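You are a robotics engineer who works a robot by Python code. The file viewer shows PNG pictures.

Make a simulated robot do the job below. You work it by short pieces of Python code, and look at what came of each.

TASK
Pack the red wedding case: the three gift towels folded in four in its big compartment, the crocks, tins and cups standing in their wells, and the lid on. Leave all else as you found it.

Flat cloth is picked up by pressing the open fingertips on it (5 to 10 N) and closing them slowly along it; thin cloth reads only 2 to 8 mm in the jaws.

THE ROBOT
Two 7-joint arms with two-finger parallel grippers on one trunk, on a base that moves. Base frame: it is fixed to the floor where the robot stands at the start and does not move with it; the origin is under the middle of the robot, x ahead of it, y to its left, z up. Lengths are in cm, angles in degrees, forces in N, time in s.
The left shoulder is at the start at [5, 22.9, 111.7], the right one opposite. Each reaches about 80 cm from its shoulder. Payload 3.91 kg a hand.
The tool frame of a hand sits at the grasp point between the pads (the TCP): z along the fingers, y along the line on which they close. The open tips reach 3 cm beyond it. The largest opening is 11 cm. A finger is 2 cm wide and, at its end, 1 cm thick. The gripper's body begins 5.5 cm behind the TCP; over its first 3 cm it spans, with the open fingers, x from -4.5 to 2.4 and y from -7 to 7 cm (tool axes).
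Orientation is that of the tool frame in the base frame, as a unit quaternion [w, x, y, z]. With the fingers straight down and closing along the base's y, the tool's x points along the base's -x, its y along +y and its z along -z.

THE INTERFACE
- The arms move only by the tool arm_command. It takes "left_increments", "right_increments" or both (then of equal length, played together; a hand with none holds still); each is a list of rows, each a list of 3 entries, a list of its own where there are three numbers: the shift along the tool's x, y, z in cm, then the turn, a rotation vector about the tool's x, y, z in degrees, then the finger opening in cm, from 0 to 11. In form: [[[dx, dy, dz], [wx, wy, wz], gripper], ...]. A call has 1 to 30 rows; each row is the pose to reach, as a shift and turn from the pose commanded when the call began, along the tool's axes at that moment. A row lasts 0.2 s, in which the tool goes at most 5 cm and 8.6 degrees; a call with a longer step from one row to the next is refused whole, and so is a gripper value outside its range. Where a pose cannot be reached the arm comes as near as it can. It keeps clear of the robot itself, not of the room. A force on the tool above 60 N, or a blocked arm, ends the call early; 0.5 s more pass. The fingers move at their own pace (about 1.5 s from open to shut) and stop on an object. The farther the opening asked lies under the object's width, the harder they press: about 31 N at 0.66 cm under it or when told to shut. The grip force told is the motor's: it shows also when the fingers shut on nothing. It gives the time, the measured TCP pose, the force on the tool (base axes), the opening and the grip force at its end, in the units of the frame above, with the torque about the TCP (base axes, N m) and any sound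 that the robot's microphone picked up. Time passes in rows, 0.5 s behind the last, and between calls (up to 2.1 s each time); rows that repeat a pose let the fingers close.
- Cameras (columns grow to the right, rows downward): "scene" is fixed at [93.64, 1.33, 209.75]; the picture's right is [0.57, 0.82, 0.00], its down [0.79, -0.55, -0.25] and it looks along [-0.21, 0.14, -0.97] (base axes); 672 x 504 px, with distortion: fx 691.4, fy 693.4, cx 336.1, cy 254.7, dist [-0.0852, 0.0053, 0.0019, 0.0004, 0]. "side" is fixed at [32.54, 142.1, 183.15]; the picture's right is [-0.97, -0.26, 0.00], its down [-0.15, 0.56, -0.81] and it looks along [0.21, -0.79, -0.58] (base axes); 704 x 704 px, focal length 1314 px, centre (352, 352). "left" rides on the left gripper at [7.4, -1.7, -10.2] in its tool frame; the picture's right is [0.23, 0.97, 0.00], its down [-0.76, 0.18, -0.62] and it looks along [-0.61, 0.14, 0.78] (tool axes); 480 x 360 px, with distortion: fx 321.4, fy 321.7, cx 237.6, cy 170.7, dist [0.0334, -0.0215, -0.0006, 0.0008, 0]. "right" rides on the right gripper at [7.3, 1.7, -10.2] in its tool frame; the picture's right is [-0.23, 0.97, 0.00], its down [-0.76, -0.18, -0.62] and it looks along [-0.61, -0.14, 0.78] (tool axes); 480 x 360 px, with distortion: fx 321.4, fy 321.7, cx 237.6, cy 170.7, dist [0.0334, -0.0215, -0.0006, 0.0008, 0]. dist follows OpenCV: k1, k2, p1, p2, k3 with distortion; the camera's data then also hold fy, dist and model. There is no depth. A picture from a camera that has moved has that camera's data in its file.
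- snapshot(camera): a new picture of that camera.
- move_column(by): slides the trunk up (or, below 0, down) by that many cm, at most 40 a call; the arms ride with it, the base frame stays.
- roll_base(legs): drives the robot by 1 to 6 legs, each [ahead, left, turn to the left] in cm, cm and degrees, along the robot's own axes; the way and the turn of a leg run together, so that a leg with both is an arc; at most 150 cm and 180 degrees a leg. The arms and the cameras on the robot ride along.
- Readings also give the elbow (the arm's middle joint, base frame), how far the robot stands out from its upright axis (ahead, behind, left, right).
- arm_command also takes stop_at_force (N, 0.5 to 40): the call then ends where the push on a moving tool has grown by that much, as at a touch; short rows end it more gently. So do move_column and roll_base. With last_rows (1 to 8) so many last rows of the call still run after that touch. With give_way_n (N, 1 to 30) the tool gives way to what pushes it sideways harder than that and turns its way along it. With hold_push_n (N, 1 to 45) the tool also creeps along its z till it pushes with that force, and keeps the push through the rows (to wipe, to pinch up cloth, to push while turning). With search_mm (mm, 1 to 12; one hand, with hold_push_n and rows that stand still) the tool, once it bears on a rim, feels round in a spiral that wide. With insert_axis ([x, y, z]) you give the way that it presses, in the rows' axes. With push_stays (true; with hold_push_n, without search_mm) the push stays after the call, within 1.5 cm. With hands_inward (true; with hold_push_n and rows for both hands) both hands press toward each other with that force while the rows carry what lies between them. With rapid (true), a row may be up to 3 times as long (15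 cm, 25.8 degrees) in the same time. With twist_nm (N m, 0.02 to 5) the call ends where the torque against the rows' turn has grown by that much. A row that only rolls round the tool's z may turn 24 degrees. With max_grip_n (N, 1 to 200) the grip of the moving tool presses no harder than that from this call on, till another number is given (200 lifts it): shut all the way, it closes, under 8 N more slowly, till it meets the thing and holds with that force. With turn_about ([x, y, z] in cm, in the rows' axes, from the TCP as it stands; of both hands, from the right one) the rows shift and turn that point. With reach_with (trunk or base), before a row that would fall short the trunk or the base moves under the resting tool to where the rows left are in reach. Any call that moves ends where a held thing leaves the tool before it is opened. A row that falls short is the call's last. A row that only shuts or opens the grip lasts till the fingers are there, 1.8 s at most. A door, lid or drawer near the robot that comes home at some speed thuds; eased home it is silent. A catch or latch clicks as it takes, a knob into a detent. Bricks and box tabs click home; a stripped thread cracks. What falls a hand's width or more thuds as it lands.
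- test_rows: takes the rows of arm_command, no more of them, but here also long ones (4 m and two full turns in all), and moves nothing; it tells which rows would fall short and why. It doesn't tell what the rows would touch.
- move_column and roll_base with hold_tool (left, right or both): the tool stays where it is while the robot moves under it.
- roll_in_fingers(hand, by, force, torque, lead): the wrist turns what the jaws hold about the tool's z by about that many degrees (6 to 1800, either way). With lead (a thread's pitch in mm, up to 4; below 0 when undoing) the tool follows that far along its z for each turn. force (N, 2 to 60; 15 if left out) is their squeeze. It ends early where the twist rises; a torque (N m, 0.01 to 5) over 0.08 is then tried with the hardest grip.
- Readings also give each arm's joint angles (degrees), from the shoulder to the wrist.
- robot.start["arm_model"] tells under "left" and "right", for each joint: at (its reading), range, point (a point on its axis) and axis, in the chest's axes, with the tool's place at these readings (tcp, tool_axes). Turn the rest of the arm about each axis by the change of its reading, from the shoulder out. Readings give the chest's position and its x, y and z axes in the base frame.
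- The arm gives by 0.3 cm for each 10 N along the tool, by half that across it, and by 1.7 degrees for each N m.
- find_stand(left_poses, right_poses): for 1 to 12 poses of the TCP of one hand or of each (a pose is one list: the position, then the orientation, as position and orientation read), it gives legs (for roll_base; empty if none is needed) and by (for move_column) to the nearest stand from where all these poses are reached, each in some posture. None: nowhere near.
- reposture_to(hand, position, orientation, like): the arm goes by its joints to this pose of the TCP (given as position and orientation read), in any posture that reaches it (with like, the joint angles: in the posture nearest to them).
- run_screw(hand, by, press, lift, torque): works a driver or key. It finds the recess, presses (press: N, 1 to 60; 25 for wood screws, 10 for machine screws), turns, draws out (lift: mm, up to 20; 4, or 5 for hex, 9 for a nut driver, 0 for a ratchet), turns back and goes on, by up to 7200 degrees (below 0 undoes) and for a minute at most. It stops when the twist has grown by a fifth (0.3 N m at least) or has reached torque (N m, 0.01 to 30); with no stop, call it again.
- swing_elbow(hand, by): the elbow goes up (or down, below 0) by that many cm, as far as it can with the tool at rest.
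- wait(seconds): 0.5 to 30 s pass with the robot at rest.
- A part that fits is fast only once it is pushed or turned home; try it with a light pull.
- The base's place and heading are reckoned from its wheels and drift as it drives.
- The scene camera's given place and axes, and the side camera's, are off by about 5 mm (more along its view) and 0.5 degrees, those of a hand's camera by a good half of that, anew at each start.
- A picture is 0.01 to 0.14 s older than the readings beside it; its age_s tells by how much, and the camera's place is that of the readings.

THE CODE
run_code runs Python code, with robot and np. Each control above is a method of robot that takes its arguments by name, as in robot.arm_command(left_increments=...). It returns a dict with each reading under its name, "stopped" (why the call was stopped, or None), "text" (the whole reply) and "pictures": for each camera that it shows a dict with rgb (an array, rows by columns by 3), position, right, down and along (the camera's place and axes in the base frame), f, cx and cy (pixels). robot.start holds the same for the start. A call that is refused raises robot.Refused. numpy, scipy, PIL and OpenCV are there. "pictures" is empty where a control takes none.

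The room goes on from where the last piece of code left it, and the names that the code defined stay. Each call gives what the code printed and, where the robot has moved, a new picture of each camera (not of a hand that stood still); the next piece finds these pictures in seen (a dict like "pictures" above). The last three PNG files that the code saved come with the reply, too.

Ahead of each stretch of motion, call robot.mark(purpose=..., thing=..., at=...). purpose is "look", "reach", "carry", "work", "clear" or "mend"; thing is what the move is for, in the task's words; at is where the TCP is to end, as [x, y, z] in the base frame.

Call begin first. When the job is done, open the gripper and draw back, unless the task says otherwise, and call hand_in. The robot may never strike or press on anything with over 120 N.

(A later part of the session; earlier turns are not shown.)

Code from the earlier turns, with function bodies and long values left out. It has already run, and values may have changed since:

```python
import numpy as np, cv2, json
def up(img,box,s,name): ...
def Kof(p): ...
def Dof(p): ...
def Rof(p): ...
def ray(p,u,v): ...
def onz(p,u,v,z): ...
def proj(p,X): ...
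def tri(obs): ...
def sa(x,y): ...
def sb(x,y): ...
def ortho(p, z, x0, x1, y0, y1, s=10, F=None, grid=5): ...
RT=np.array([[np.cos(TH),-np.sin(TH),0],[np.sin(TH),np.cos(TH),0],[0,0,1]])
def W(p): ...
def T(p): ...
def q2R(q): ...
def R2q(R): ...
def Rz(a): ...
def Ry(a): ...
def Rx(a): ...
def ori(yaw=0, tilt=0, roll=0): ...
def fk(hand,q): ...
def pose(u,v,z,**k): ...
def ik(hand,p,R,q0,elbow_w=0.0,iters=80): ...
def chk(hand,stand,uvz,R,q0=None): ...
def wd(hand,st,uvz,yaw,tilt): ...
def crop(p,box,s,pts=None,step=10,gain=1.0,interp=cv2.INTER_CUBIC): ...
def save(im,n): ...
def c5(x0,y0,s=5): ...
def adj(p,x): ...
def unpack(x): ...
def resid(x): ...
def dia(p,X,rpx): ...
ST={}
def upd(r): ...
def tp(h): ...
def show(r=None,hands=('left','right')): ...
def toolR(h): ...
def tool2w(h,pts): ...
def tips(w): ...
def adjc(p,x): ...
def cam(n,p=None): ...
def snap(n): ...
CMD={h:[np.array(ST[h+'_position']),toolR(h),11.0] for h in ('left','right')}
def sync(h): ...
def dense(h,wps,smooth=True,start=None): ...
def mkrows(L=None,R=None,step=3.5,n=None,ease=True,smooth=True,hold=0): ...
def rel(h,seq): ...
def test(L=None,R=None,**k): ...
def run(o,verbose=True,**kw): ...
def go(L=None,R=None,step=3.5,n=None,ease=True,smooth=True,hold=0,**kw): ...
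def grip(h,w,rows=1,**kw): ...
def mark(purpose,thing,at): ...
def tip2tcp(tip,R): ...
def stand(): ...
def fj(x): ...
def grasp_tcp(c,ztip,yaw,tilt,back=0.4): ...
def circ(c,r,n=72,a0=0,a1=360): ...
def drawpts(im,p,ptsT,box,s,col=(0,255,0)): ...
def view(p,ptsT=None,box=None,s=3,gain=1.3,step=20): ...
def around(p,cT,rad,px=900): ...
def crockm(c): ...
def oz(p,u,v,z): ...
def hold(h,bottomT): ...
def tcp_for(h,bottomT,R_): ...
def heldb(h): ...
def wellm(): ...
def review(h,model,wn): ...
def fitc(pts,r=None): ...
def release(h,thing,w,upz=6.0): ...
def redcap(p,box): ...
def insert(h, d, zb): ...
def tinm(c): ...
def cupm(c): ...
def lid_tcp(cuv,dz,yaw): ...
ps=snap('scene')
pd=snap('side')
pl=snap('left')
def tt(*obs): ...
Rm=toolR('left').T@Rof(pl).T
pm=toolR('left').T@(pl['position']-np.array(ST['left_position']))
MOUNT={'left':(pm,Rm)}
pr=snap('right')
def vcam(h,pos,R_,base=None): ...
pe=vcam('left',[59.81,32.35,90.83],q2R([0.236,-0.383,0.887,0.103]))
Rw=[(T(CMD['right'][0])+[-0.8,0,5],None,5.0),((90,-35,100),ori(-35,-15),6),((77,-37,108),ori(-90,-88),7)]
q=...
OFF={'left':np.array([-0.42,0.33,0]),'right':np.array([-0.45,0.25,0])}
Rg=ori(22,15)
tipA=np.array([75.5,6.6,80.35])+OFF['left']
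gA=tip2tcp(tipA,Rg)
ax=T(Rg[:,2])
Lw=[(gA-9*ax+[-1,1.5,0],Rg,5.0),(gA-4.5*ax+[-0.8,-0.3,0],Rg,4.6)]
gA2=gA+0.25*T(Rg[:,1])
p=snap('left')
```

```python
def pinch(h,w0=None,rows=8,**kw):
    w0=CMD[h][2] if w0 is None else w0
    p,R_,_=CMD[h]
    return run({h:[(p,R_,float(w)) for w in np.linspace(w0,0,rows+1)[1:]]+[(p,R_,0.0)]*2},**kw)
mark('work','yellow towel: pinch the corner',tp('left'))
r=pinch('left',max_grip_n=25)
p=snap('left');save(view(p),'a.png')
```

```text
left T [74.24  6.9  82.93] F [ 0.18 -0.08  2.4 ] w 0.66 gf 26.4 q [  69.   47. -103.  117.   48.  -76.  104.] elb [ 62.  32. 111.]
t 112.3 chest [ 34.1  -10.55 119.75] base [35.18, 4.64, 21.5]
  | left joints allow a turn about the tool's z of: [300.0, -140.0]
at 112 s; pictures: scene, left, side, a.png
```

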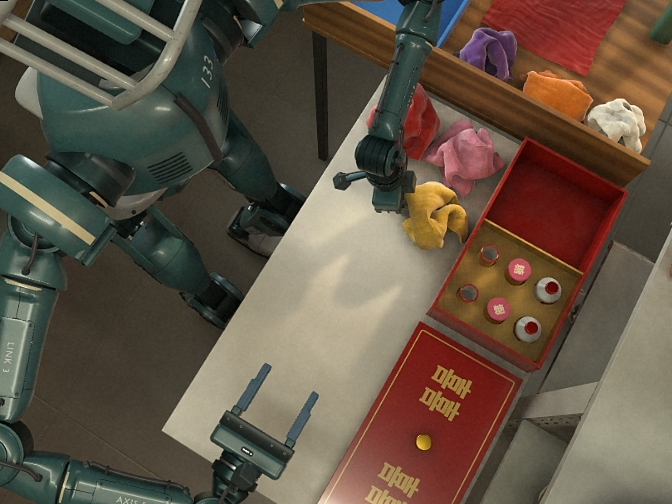

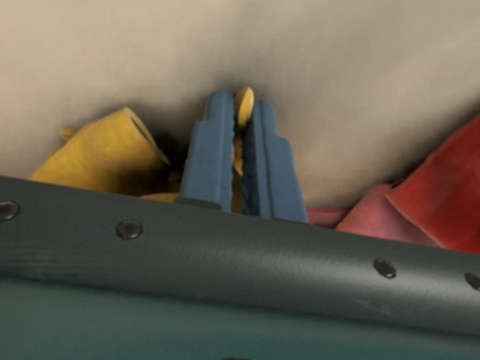

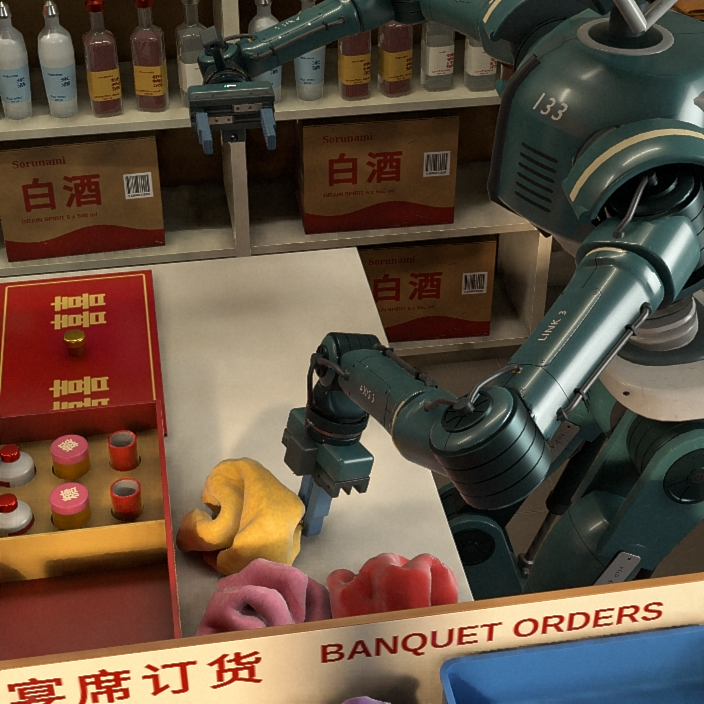

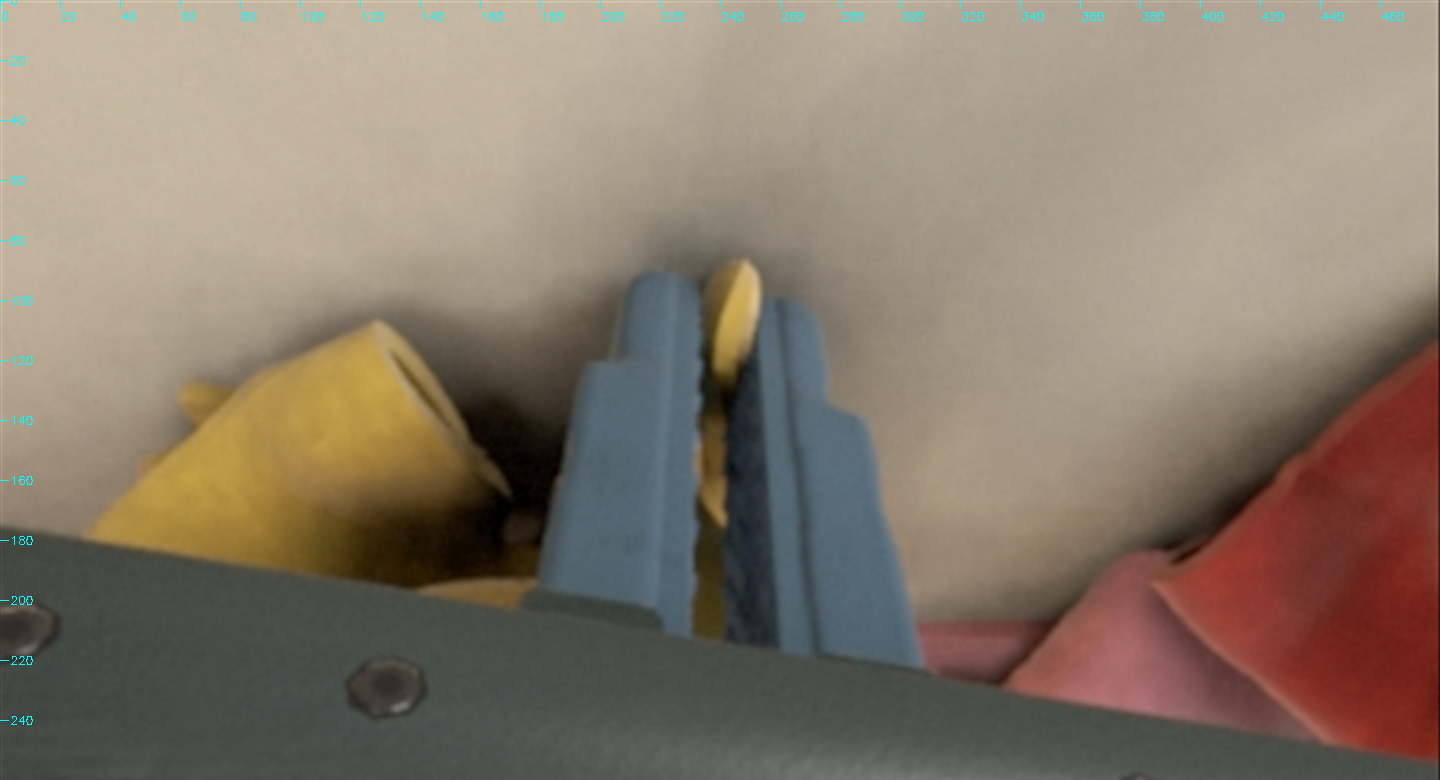

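```python
Lw=[((73,5,90),ori(15,15)),((72,-2,108),ori(-30,20)),((73,-5,125),ori(-80,30))]
rt=test(Lw)
q=np.array(ST['left_joint angles'])
for P_,R_,g in mkrows(Lw)['left'][::4]:
    q,ep,er,el,wr=chk('left',stand(),T(P_),R_,q);print(T(P_),q.round(0),el.round(0),wr.round(0),round(ep,1))
if 'every row' in rt['text']:
    mark('work','yellow towel: lift it by the corner so that it hangs out',Lw[-1][0])
    go(Lw,step=2.8,hold=3)
```

```text
test 17 rows: every row is in reach
[73.9   6.51 84.52] [ 66.  48. -97. 119.  48. -79. 102.] [ 61.  33. 111.] [ 69.   5. 103.] 0.0
[72.46  2.43 96.68] [ 88.  47. -99. 131.  65. -82.  89.] [ 64.  32. 119.] [ 67.   3. 115.] 0.0
[ 72.    -1.91 107.63] [105.  44. -93. 131.  86. -79.  62.] [ 64.  31. 126.] [ 66.   1. 125.] 0.0
[ 72.27  -4.12 117.57] [110.  46. -82. 122. 105. -78.  26.] [ 63.  32. 128.] [ 68.   3. 135.] 0.0
[ 73.  -5. 125.] [111.  43. -73. 109. 118. -83.  -3.] [ 63.  31. 129.] [ 71.   4. 141.] 0.0
left T [ 73.14  -5.02 124.9 ] F [ 0.69 -0.42 -0.6 ] w 0.55 gf 21.9 q [103.  40. -63. 109. 113. -89.   0.] elb [ 65.  30. 126.]
t 117.3 chest [ 34.12 -10.55 119.79] base [35.18, 4.64, 21.5]
  | left joints allow a turn about the tool's z of: [170.0, -180.0]
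at 117 s; pictures: scene, left, side
```

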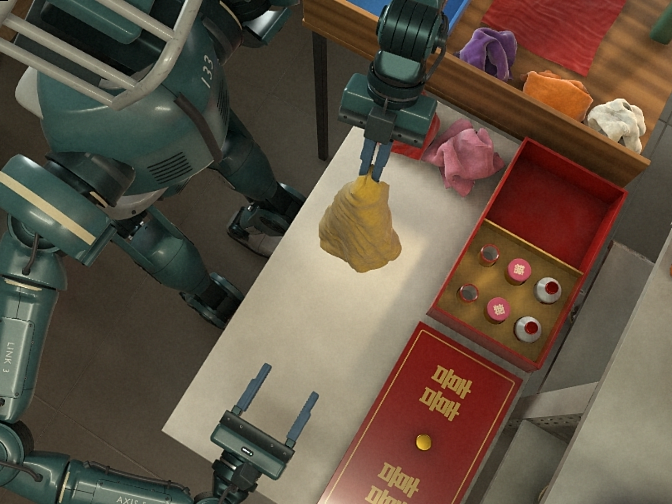

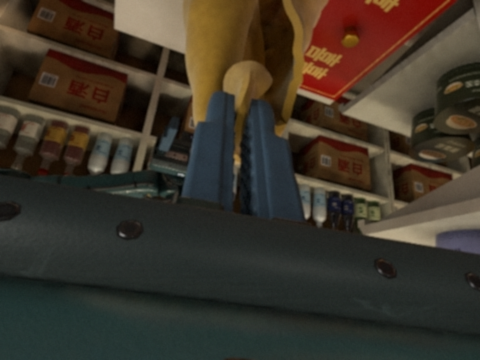

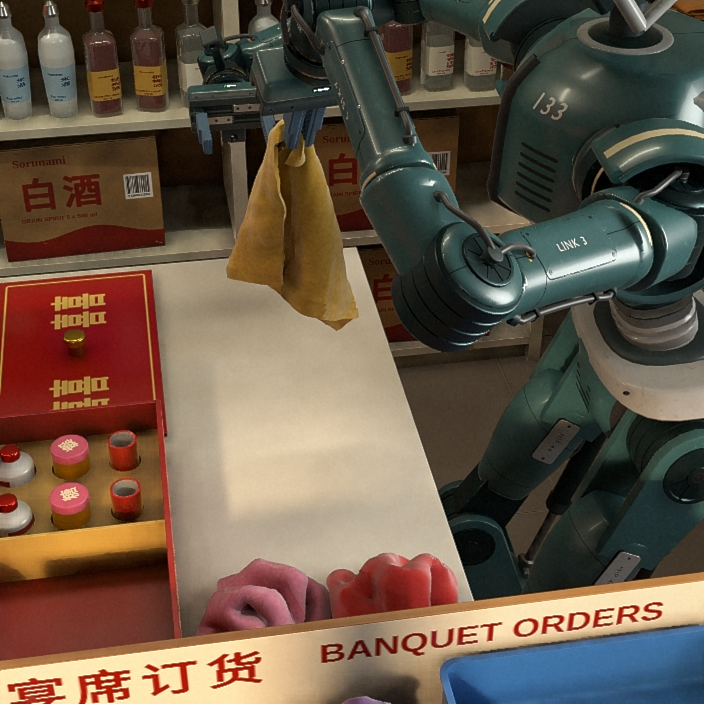

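```python
ps=snap('scene');pd=snap('side');pl=snap('left');pr=snap('right')
save(np.hstack([crop(pd,(200,90,390,350),4,gain=1.4),crop(ps,(300,150,420,280),8,gain=1.2)]),'a.png')
save(crop(pr,(120,0,400,200),5,gain=1.4),'b.png')
save(crop(pl,(140,0,360,200),5,gain=1.6),'c.png')
```

```text
at 120 s; pictures: a.png, b.png, c.png
```

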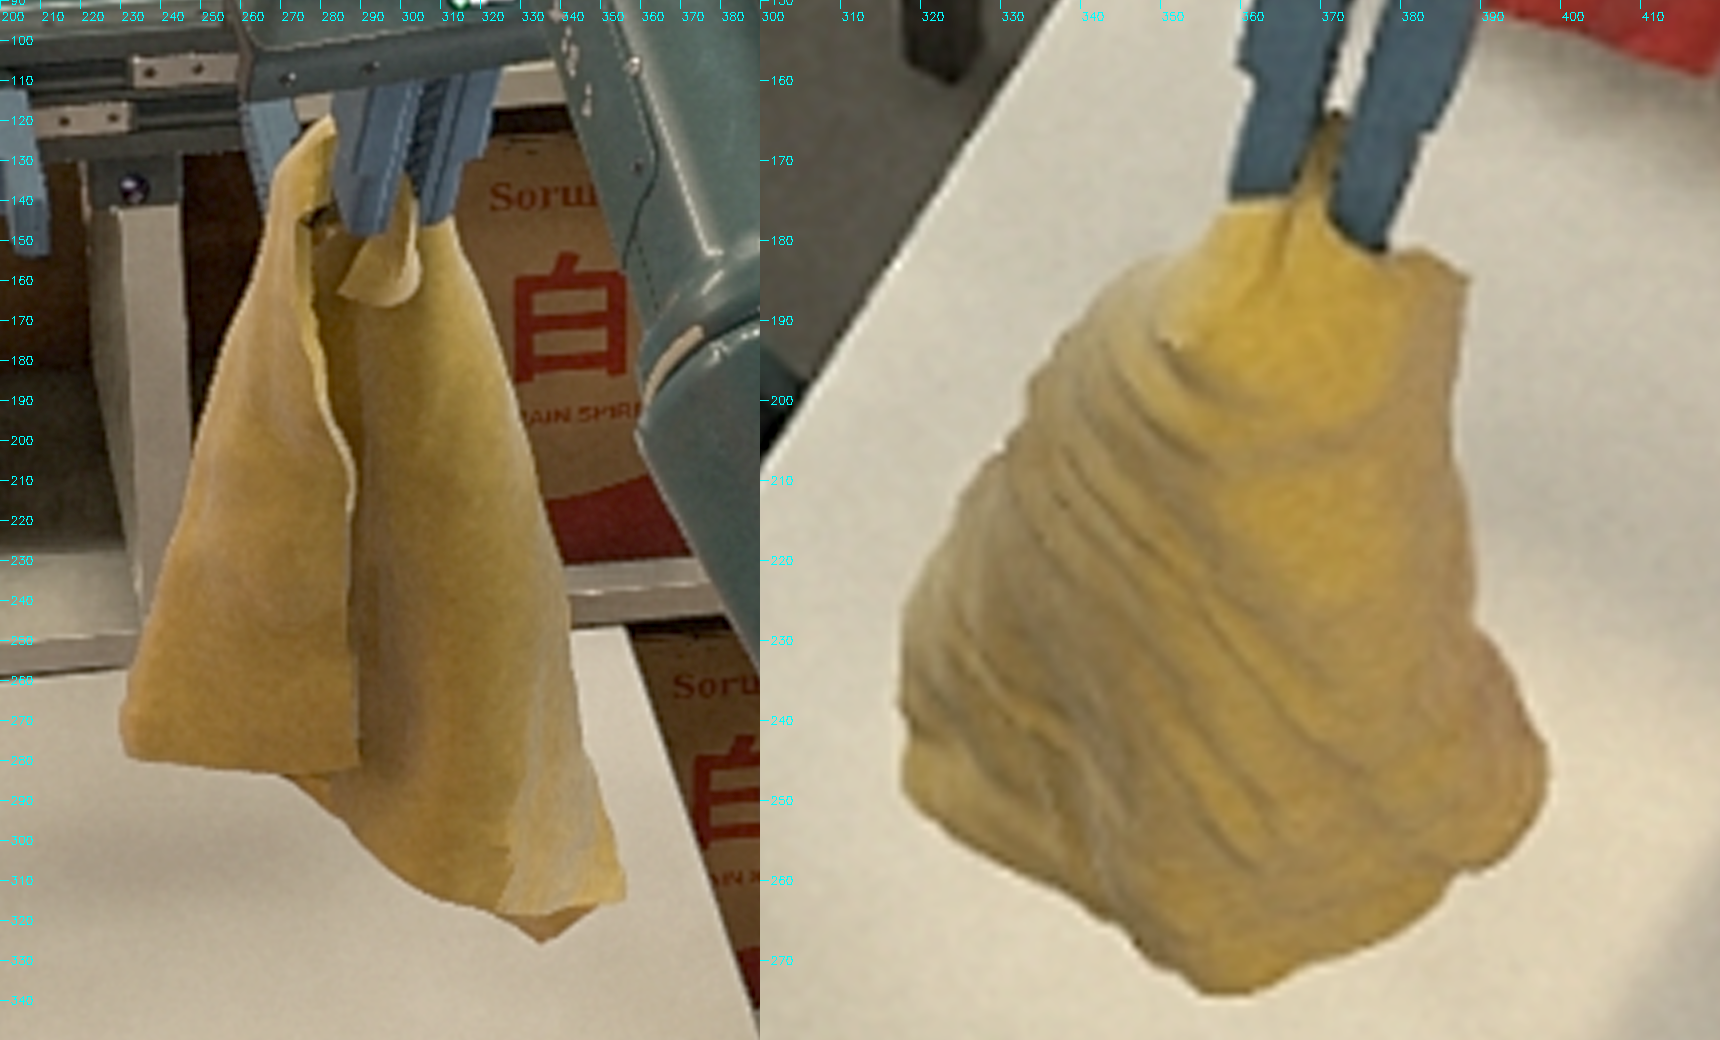

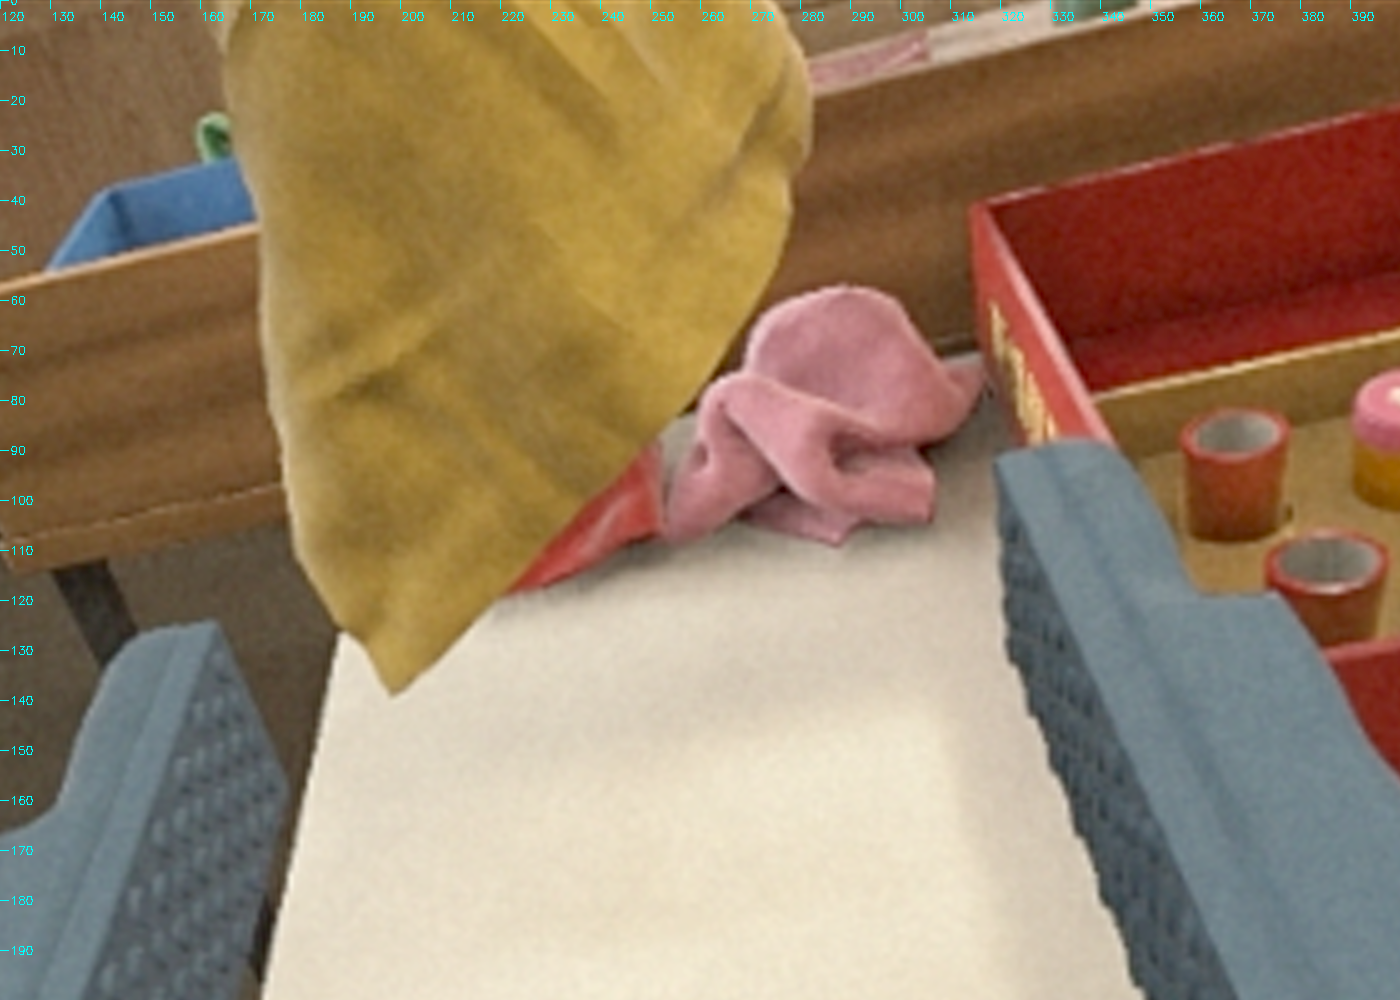

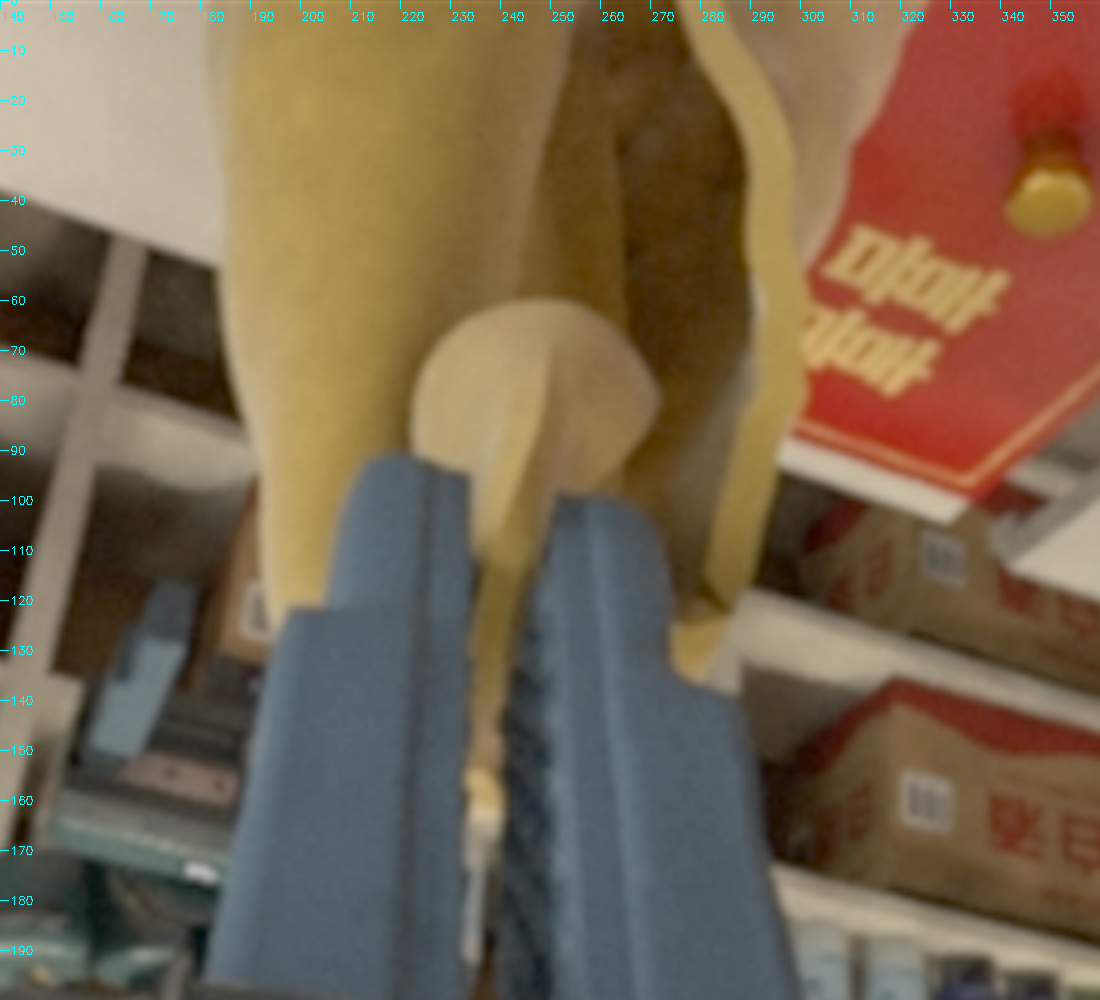

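```python
c_low,res=tt((pd,335.3,325.3),(pr,198.7,139));print('low corner',c_low,res)
tipL=tp('left')+3*T(toolR('left')[:,2]);print('left tip',tipL,np.linalg.norm(tipL-c_low))
def epi(pa,uv,pb,d0=60,d1=200,n=200):
    o,d=ray(pa,*uv);return T(o+np.linspace(d0,d1,n)[:,None]*d)
def onv(p,u,v,vv):
    o,d=ray(p,u,v);o=T(o);d=T(d);return o+d*(vv-o[1])/d[1]
def onu(p,u,v,uu):
    o,d=ray(p,u,v);o=T(o);d=T(d);return o+d*(uu-o[0])/d[0]
im1=view(pr,None,(120,0,400,200),4);im2=view(ps,None,(300,150,440,290),5.72)[:800]
cols=[(0,255,0),(255,0,0),(0,128,255),(255,0,255),(255,255,255),(0,255,255)]
for uv,col in zip([(335.3,325.3),(356,314),(290,283),(231,277),(323,317),(300,308)],cols):
    pts=np.array([onv(pd,*uv,v) for v in np.arange(-20,8,1.0)])
    drawpts(im1,pr,pts,(120,0),4,col);drawpts(im2,ps,pts,(300,150),5.72,col);print(uv,onv(pd,*uv,-10),onv(pd,*uv,0))
save(np.hstack([im1,im2]),'a.png')
```

```text
low corner [ 68.38 -13.19  94.  ] [0.08, 0.08]
left tip [ 73.4   -6.5  122.31] 29.513672040492196
(335.3, 325.3) [ 68.96 -10.    96.18] [ 70.52   0.   103.1 ]
(356, 314) [ 66.5  -10.    97.49] [ 68.26   0.   104.31]
(290, 283) [ 74.14 -10.   102.62] [ 75.29   0.   109.03]
(231, 277) [ 80.8  -10.   104.13] [ 81.42   0.   110.43]
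(323, 317) [ 70.4  -10.    97.52] [ 71.85   0.   104.33]
(300, 308) [ 73.07 -10.    99.08] [ 74.31   0.   105.77]
at 120 s; pictures: a.png
```

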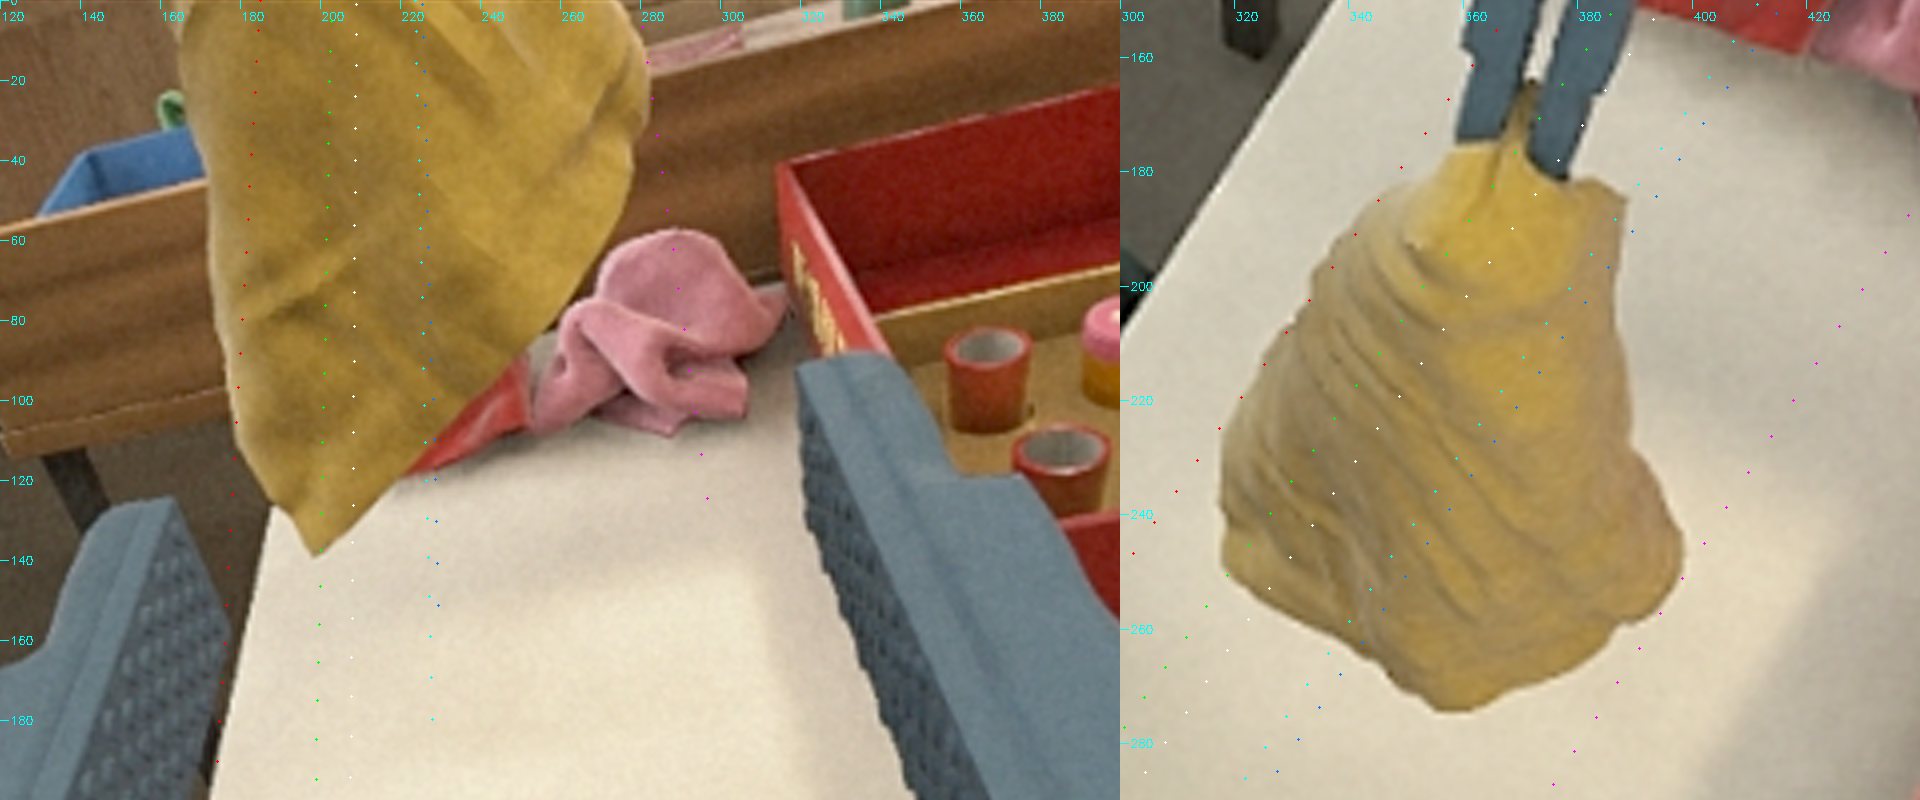

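```python
def unit(a): a=np.array(a,float);return a/np.linalg.norm(a)
def ozy(z,y):
    z=unit(z);y=np.array(y,float);y=unit(y-z*(y@z));return RT@np.stack([np.cross(y,z),y,z],1)
def sim(L=None,R=None,every=3,**k):
    o=mkrows(L,R,**k)
    for h,s in o.items():
        q=np.array(ST[h+'_joint angles'])
        for i,(P_,R_,g) in enumerate(s):
            q,ep,er,el,wr=chk(h,stand(),T(P_),R_,q)
            if i%every==every-1 or i==len(s)-1: print(h[0],i,T(P_).round(0),'q',q.round(0),'el',el.round(0),'wr',wr.round(0),round(ep,1),round(er,1))
print('edge pts',tt((pd,356,314),(pr,179,110)),tt((pd,300,308),(pr,226,113)),tt((pd,231,277),(pr,281,22)))
RL=ori(-5,30);Lw=[(tip2tcp((70,-5,131.5),RL),RL)]
RR=ozy((0.25,0.78,0.57),(0.8,-0.5,0.33));cpred=np.array([75.2,-11.6,103.2])
Rw=[(cpred-1*T(RR[:,2])-9*np.array([0.5,0.86,0]),RR,5.0)]
sim(Lw,Rw);test(Lw,Rw)
```

```text
edge pts (array([ 66.42, -10.5 ,  97.15]), [0.01, 0.01]) (array([ 72.65, -13.27,  96.89]), [0.02, 0.02]) (array([ 80.73,  -9.68, 104.34]), [0.09, 0.09])
l 2 [ 72.  -5. 127.] q [118.  43. -76. 112. 115. -82.  17.] el [ 62.  31. 132.] wr [ 68.   4. 143.] 0.0 0.0
l 5 [ 71.  -5. 130.] q [130.  40. -82. 114. 114. -84.  41.] el [ 60.  30. 136.] wr [ 64.   1. 146.] 0.0 0.0
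l 8 [ 69.  -5. 132.] q [141.  35. -87. 111. 115. -89.  62.] el [ 58.  27. 140.] wr [ 61.  -1. 149.] 0.0 0.0
l 11 [ 69.  -5. 134.] q [148.  30. -90. 107. 117. -95.  77.] el [ 56.  25. 143.] wr [ 59.  -4. 151.] 0.0 0.0
r 2 [ 76. -33. 107.] q [  50.   70.  -68.   98.   -2.   63. -114.] el [ 47. -63. 112.] wr [ 74. -52. 105.] 0.0 0.0
r 5 [ 74. -29. 105.] q [  13.   54.  -28.  106.  -17.   55. -115.] el [ 43. -58. 102.] wr [ 70. -47. 100.] 0.0 0.0
r 8 [ 72. -24. 104.] q [  -2.   25.   -9.  109.  -42.   60. -111.] el [ 38. -46.  91.] wr [ 67. -40.  95.] 0.0 0.0
r 11 [ 70. -20. 103.] q [  -7.    8.   -6.  107.  -48.   66. -120.] el [ 36. -38.  89.] wr [ 66. -35.  92.] 0.0 0.0
test 12 rows: every row is in reach
at 121 s; pictures: scene, side
```

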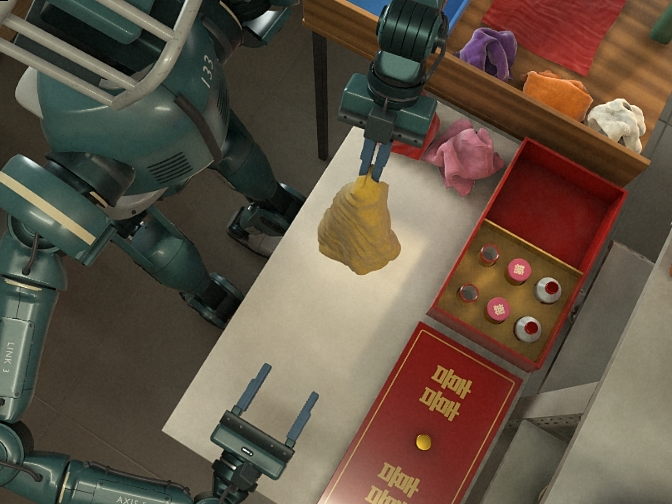

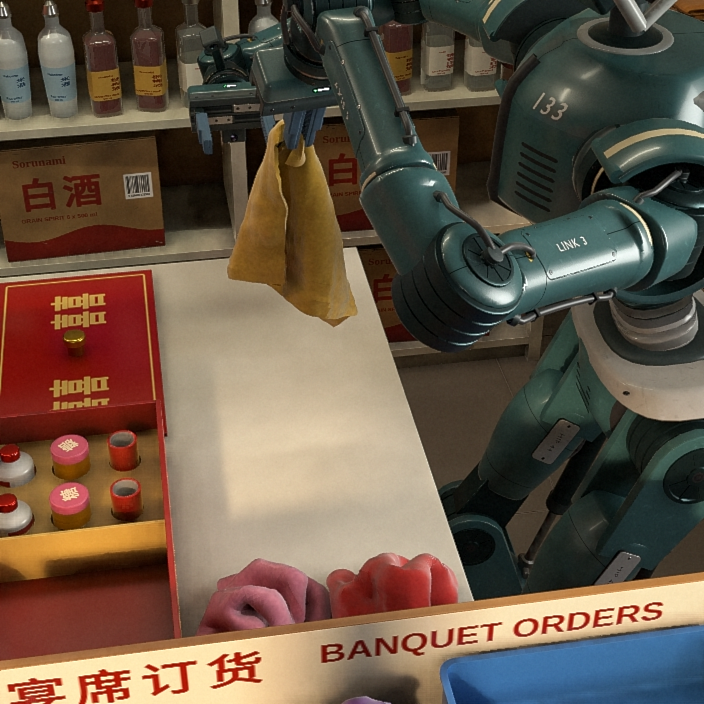

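```python
Lw=[(tip2tcp((72,-5,131.5),RL),RL)];cpred=np.array([77.2,-11.6,103.2])
Rw=[(cpred-1*T(RR[:,2])-9*np.array([0.5,0.86,0]),RR,5.0)]
mark('reach','yellow towel: lowest corner',cpred)
go(Lw,Rw,step=2.8,hold=4)
```

```text
left T [ 70.68  -4.9  134.03] F [ 0.39  0.37 -1.  ] w 0.53 gf 21.5 q [ 137.   29.  -81.  104.  110. -102.   77.] elb [ 60.  24. 141.]
right T [ 72.38 -20.3  102.56] F [-3.46 -0.84 -3.8 ] w 4.99 gf 0.0 q [  24.   47.  -60.  104.   18.   53. -172.] elb [ 47. -55.  99.]
t 125.3 chest [ 34.12 -10.54 119.78] base [35.18, 4.64, 21.5]
  | left joints allow a turn about the tool's z of: [250.0, -100.0] | right joints allow a turn about the tool's z of: [360.0, -60.0]
at 125 s; pictures: scene, right, left, side
```

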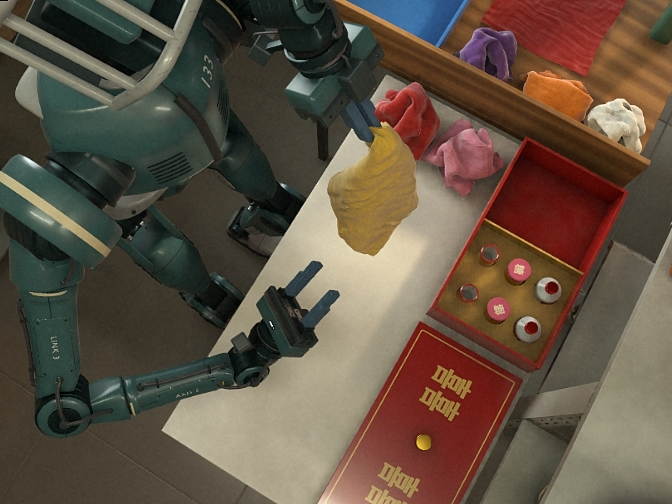

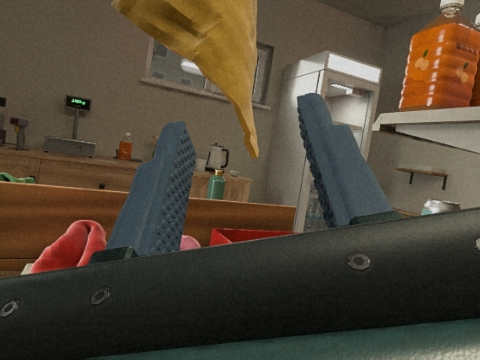

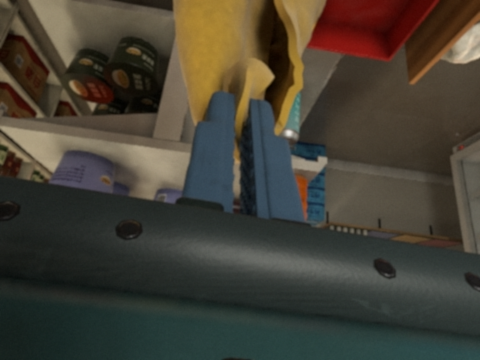

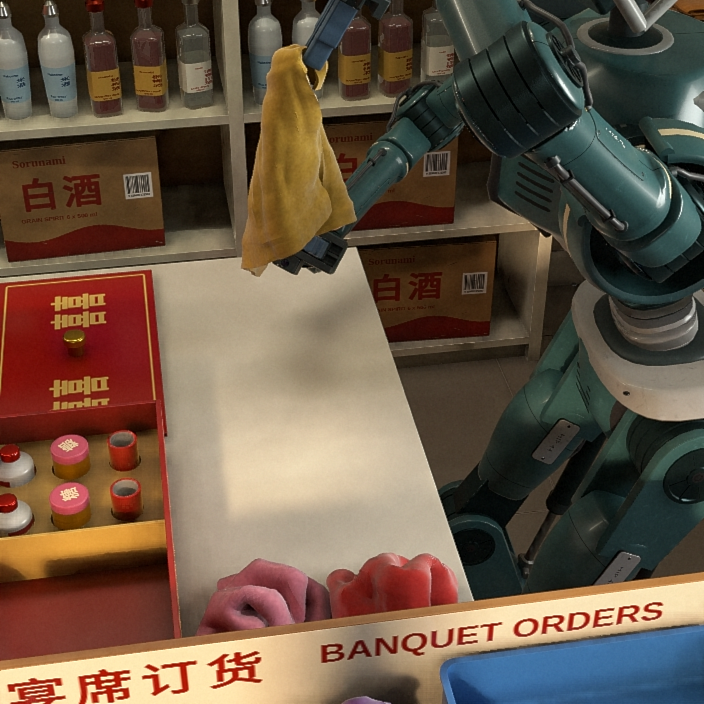

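```python
def allsnap():
    global ps,pd,pl,pr
    pr=snap('right');pd=snap('side');ps=snap('scene');pl=snap('left')
allsnap()
save(np.hstack([crop(pd,(220,190,330,300),8,gain=1.4),crop(pr,(140,0,360,220),4,gain=1.4)]),'a.png')
print(T(toolR('right').T).round(2),T(RR.T).round(2))
```

```text
[[-0.54 -0.38  0.75]
 [ 0.81 -0.49  0.33]
 [ 0.25  0.78  0.57]] [[-0.54 -0.37  0.75]
 [ 0.8  -0.5   0.33]
 [ 0.25  0.78  0.57]]
at 128 s; pictures: a.png
```

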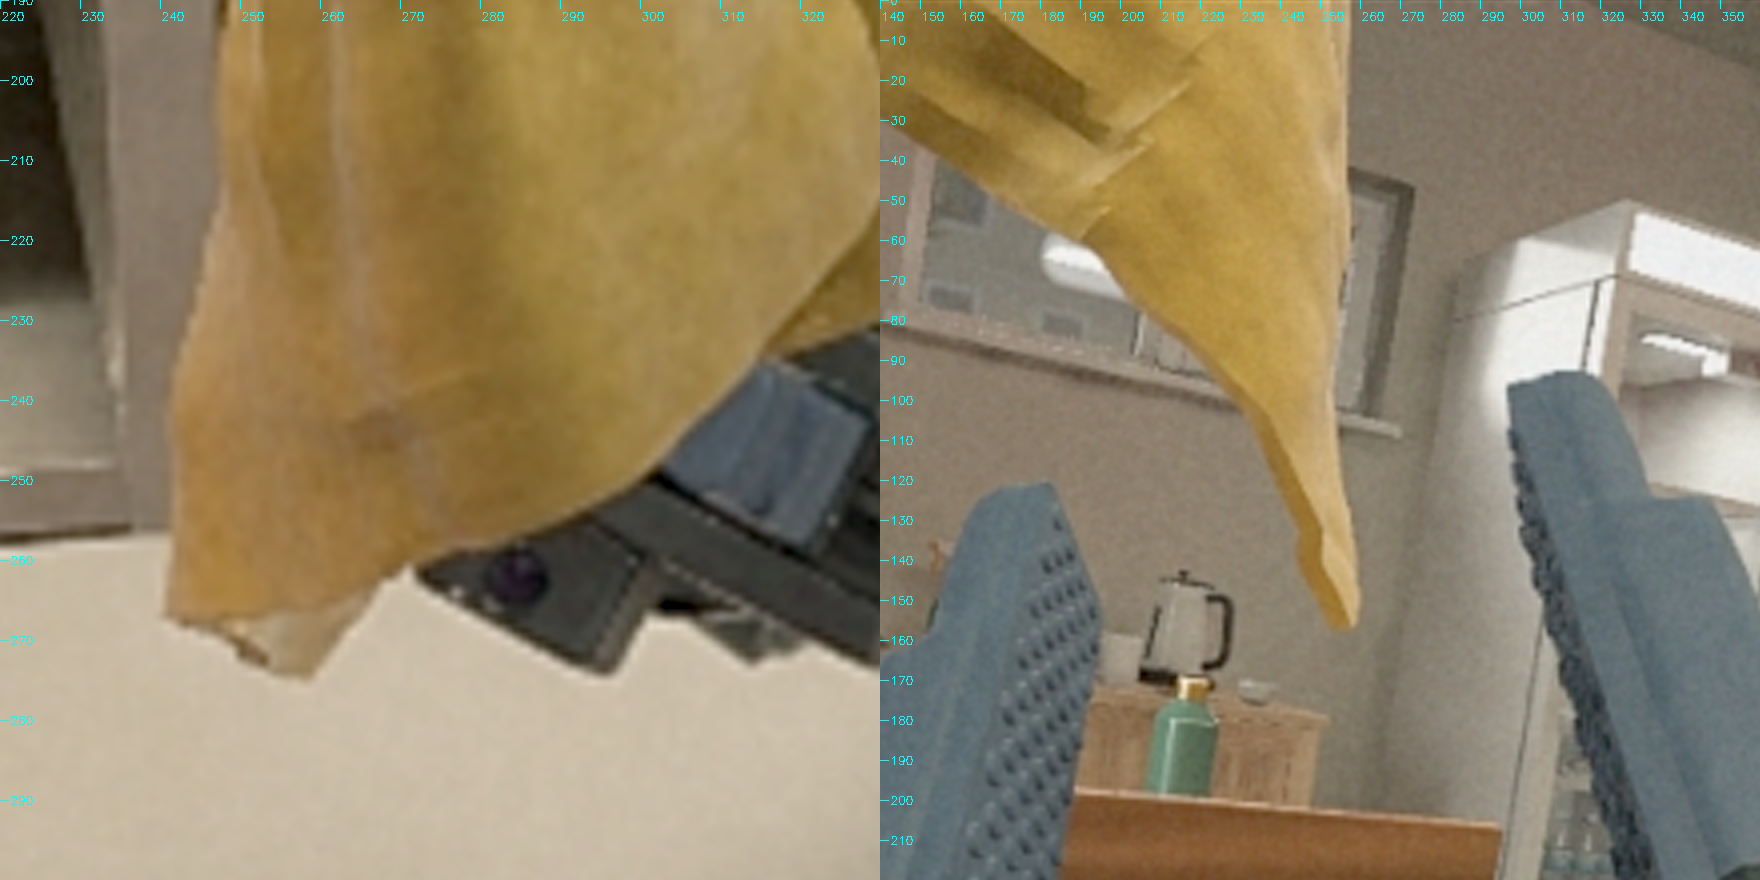

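```python
def shifted(p,h):
    q=dict(p);q['position']=p['position']-W(OFF[h]);return q   # hand camera in the world frame
cD,res=tt((pd,258.5,275),(shifted(pr,'right'),257,157));print(cD,res)
def intool(h,Xw): return toolR(h).T@(W(np.array(Xw)+OFF[h])-np.array(ST[h+'_position']))
print('in tool',intool('right',cD))
gD=cD+OFF['right']-T(RR@np.array([-0.6,0,0.7]))
Rw=[(gD-2.5*T(RR[:,2])+[-0.4,-0.7,0.3],RR,4.5),(gD,RR,4.0)]
sim(R=Rw,every=2);rt=test(R=Rw)
if 'every row' in rt['text']:
    mark('reach','yellow towel: lowest corner',gD)
    go(R=Rw,step=1.8)
    allsnap();save(np.hstack([crop(pd,(220,190,330,300),8,gain=1.4),crop(pr,(140,0,360,220),4,gain=1.4)]),'a.png')
```

```text
[ 77.53 -11.96 102.84] [0.01, 0.01]
in tool [-5.57 -0.36  8.05]
r 1 [ 75. -16. 102.] q [   1.    4.  -11.   97.  -50.   64. -123.] el [ 41. -36.  89.] wr [ 70. -31.  91.] 0.0 0.0
r 3 [ 77. -12. 103.] q [   5.    1.  -15.   95.  -53.   60. -124.] el [ 43. -34.  89.] wr [ 72. -27.  92.] 0.0 0.0
test 4 rows: every row is in reach
right T [ 76.52 -12.6  102.79] F [-3.5  -0.93 -3.8 ] w 4.09 gf 0.0 q [  22.   27.  -49.   95.   -2.   45. -159.] elb [ 49. -47.  94.]
t 129.2 chest [ 34.12 -10.54 119.74] base [35.18, 4.64, 21.5]
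  | right joints allow a turn about the tool's z of: [360.0, -50.0]
at 129 s; pictures: scene, right, side, a.png
```

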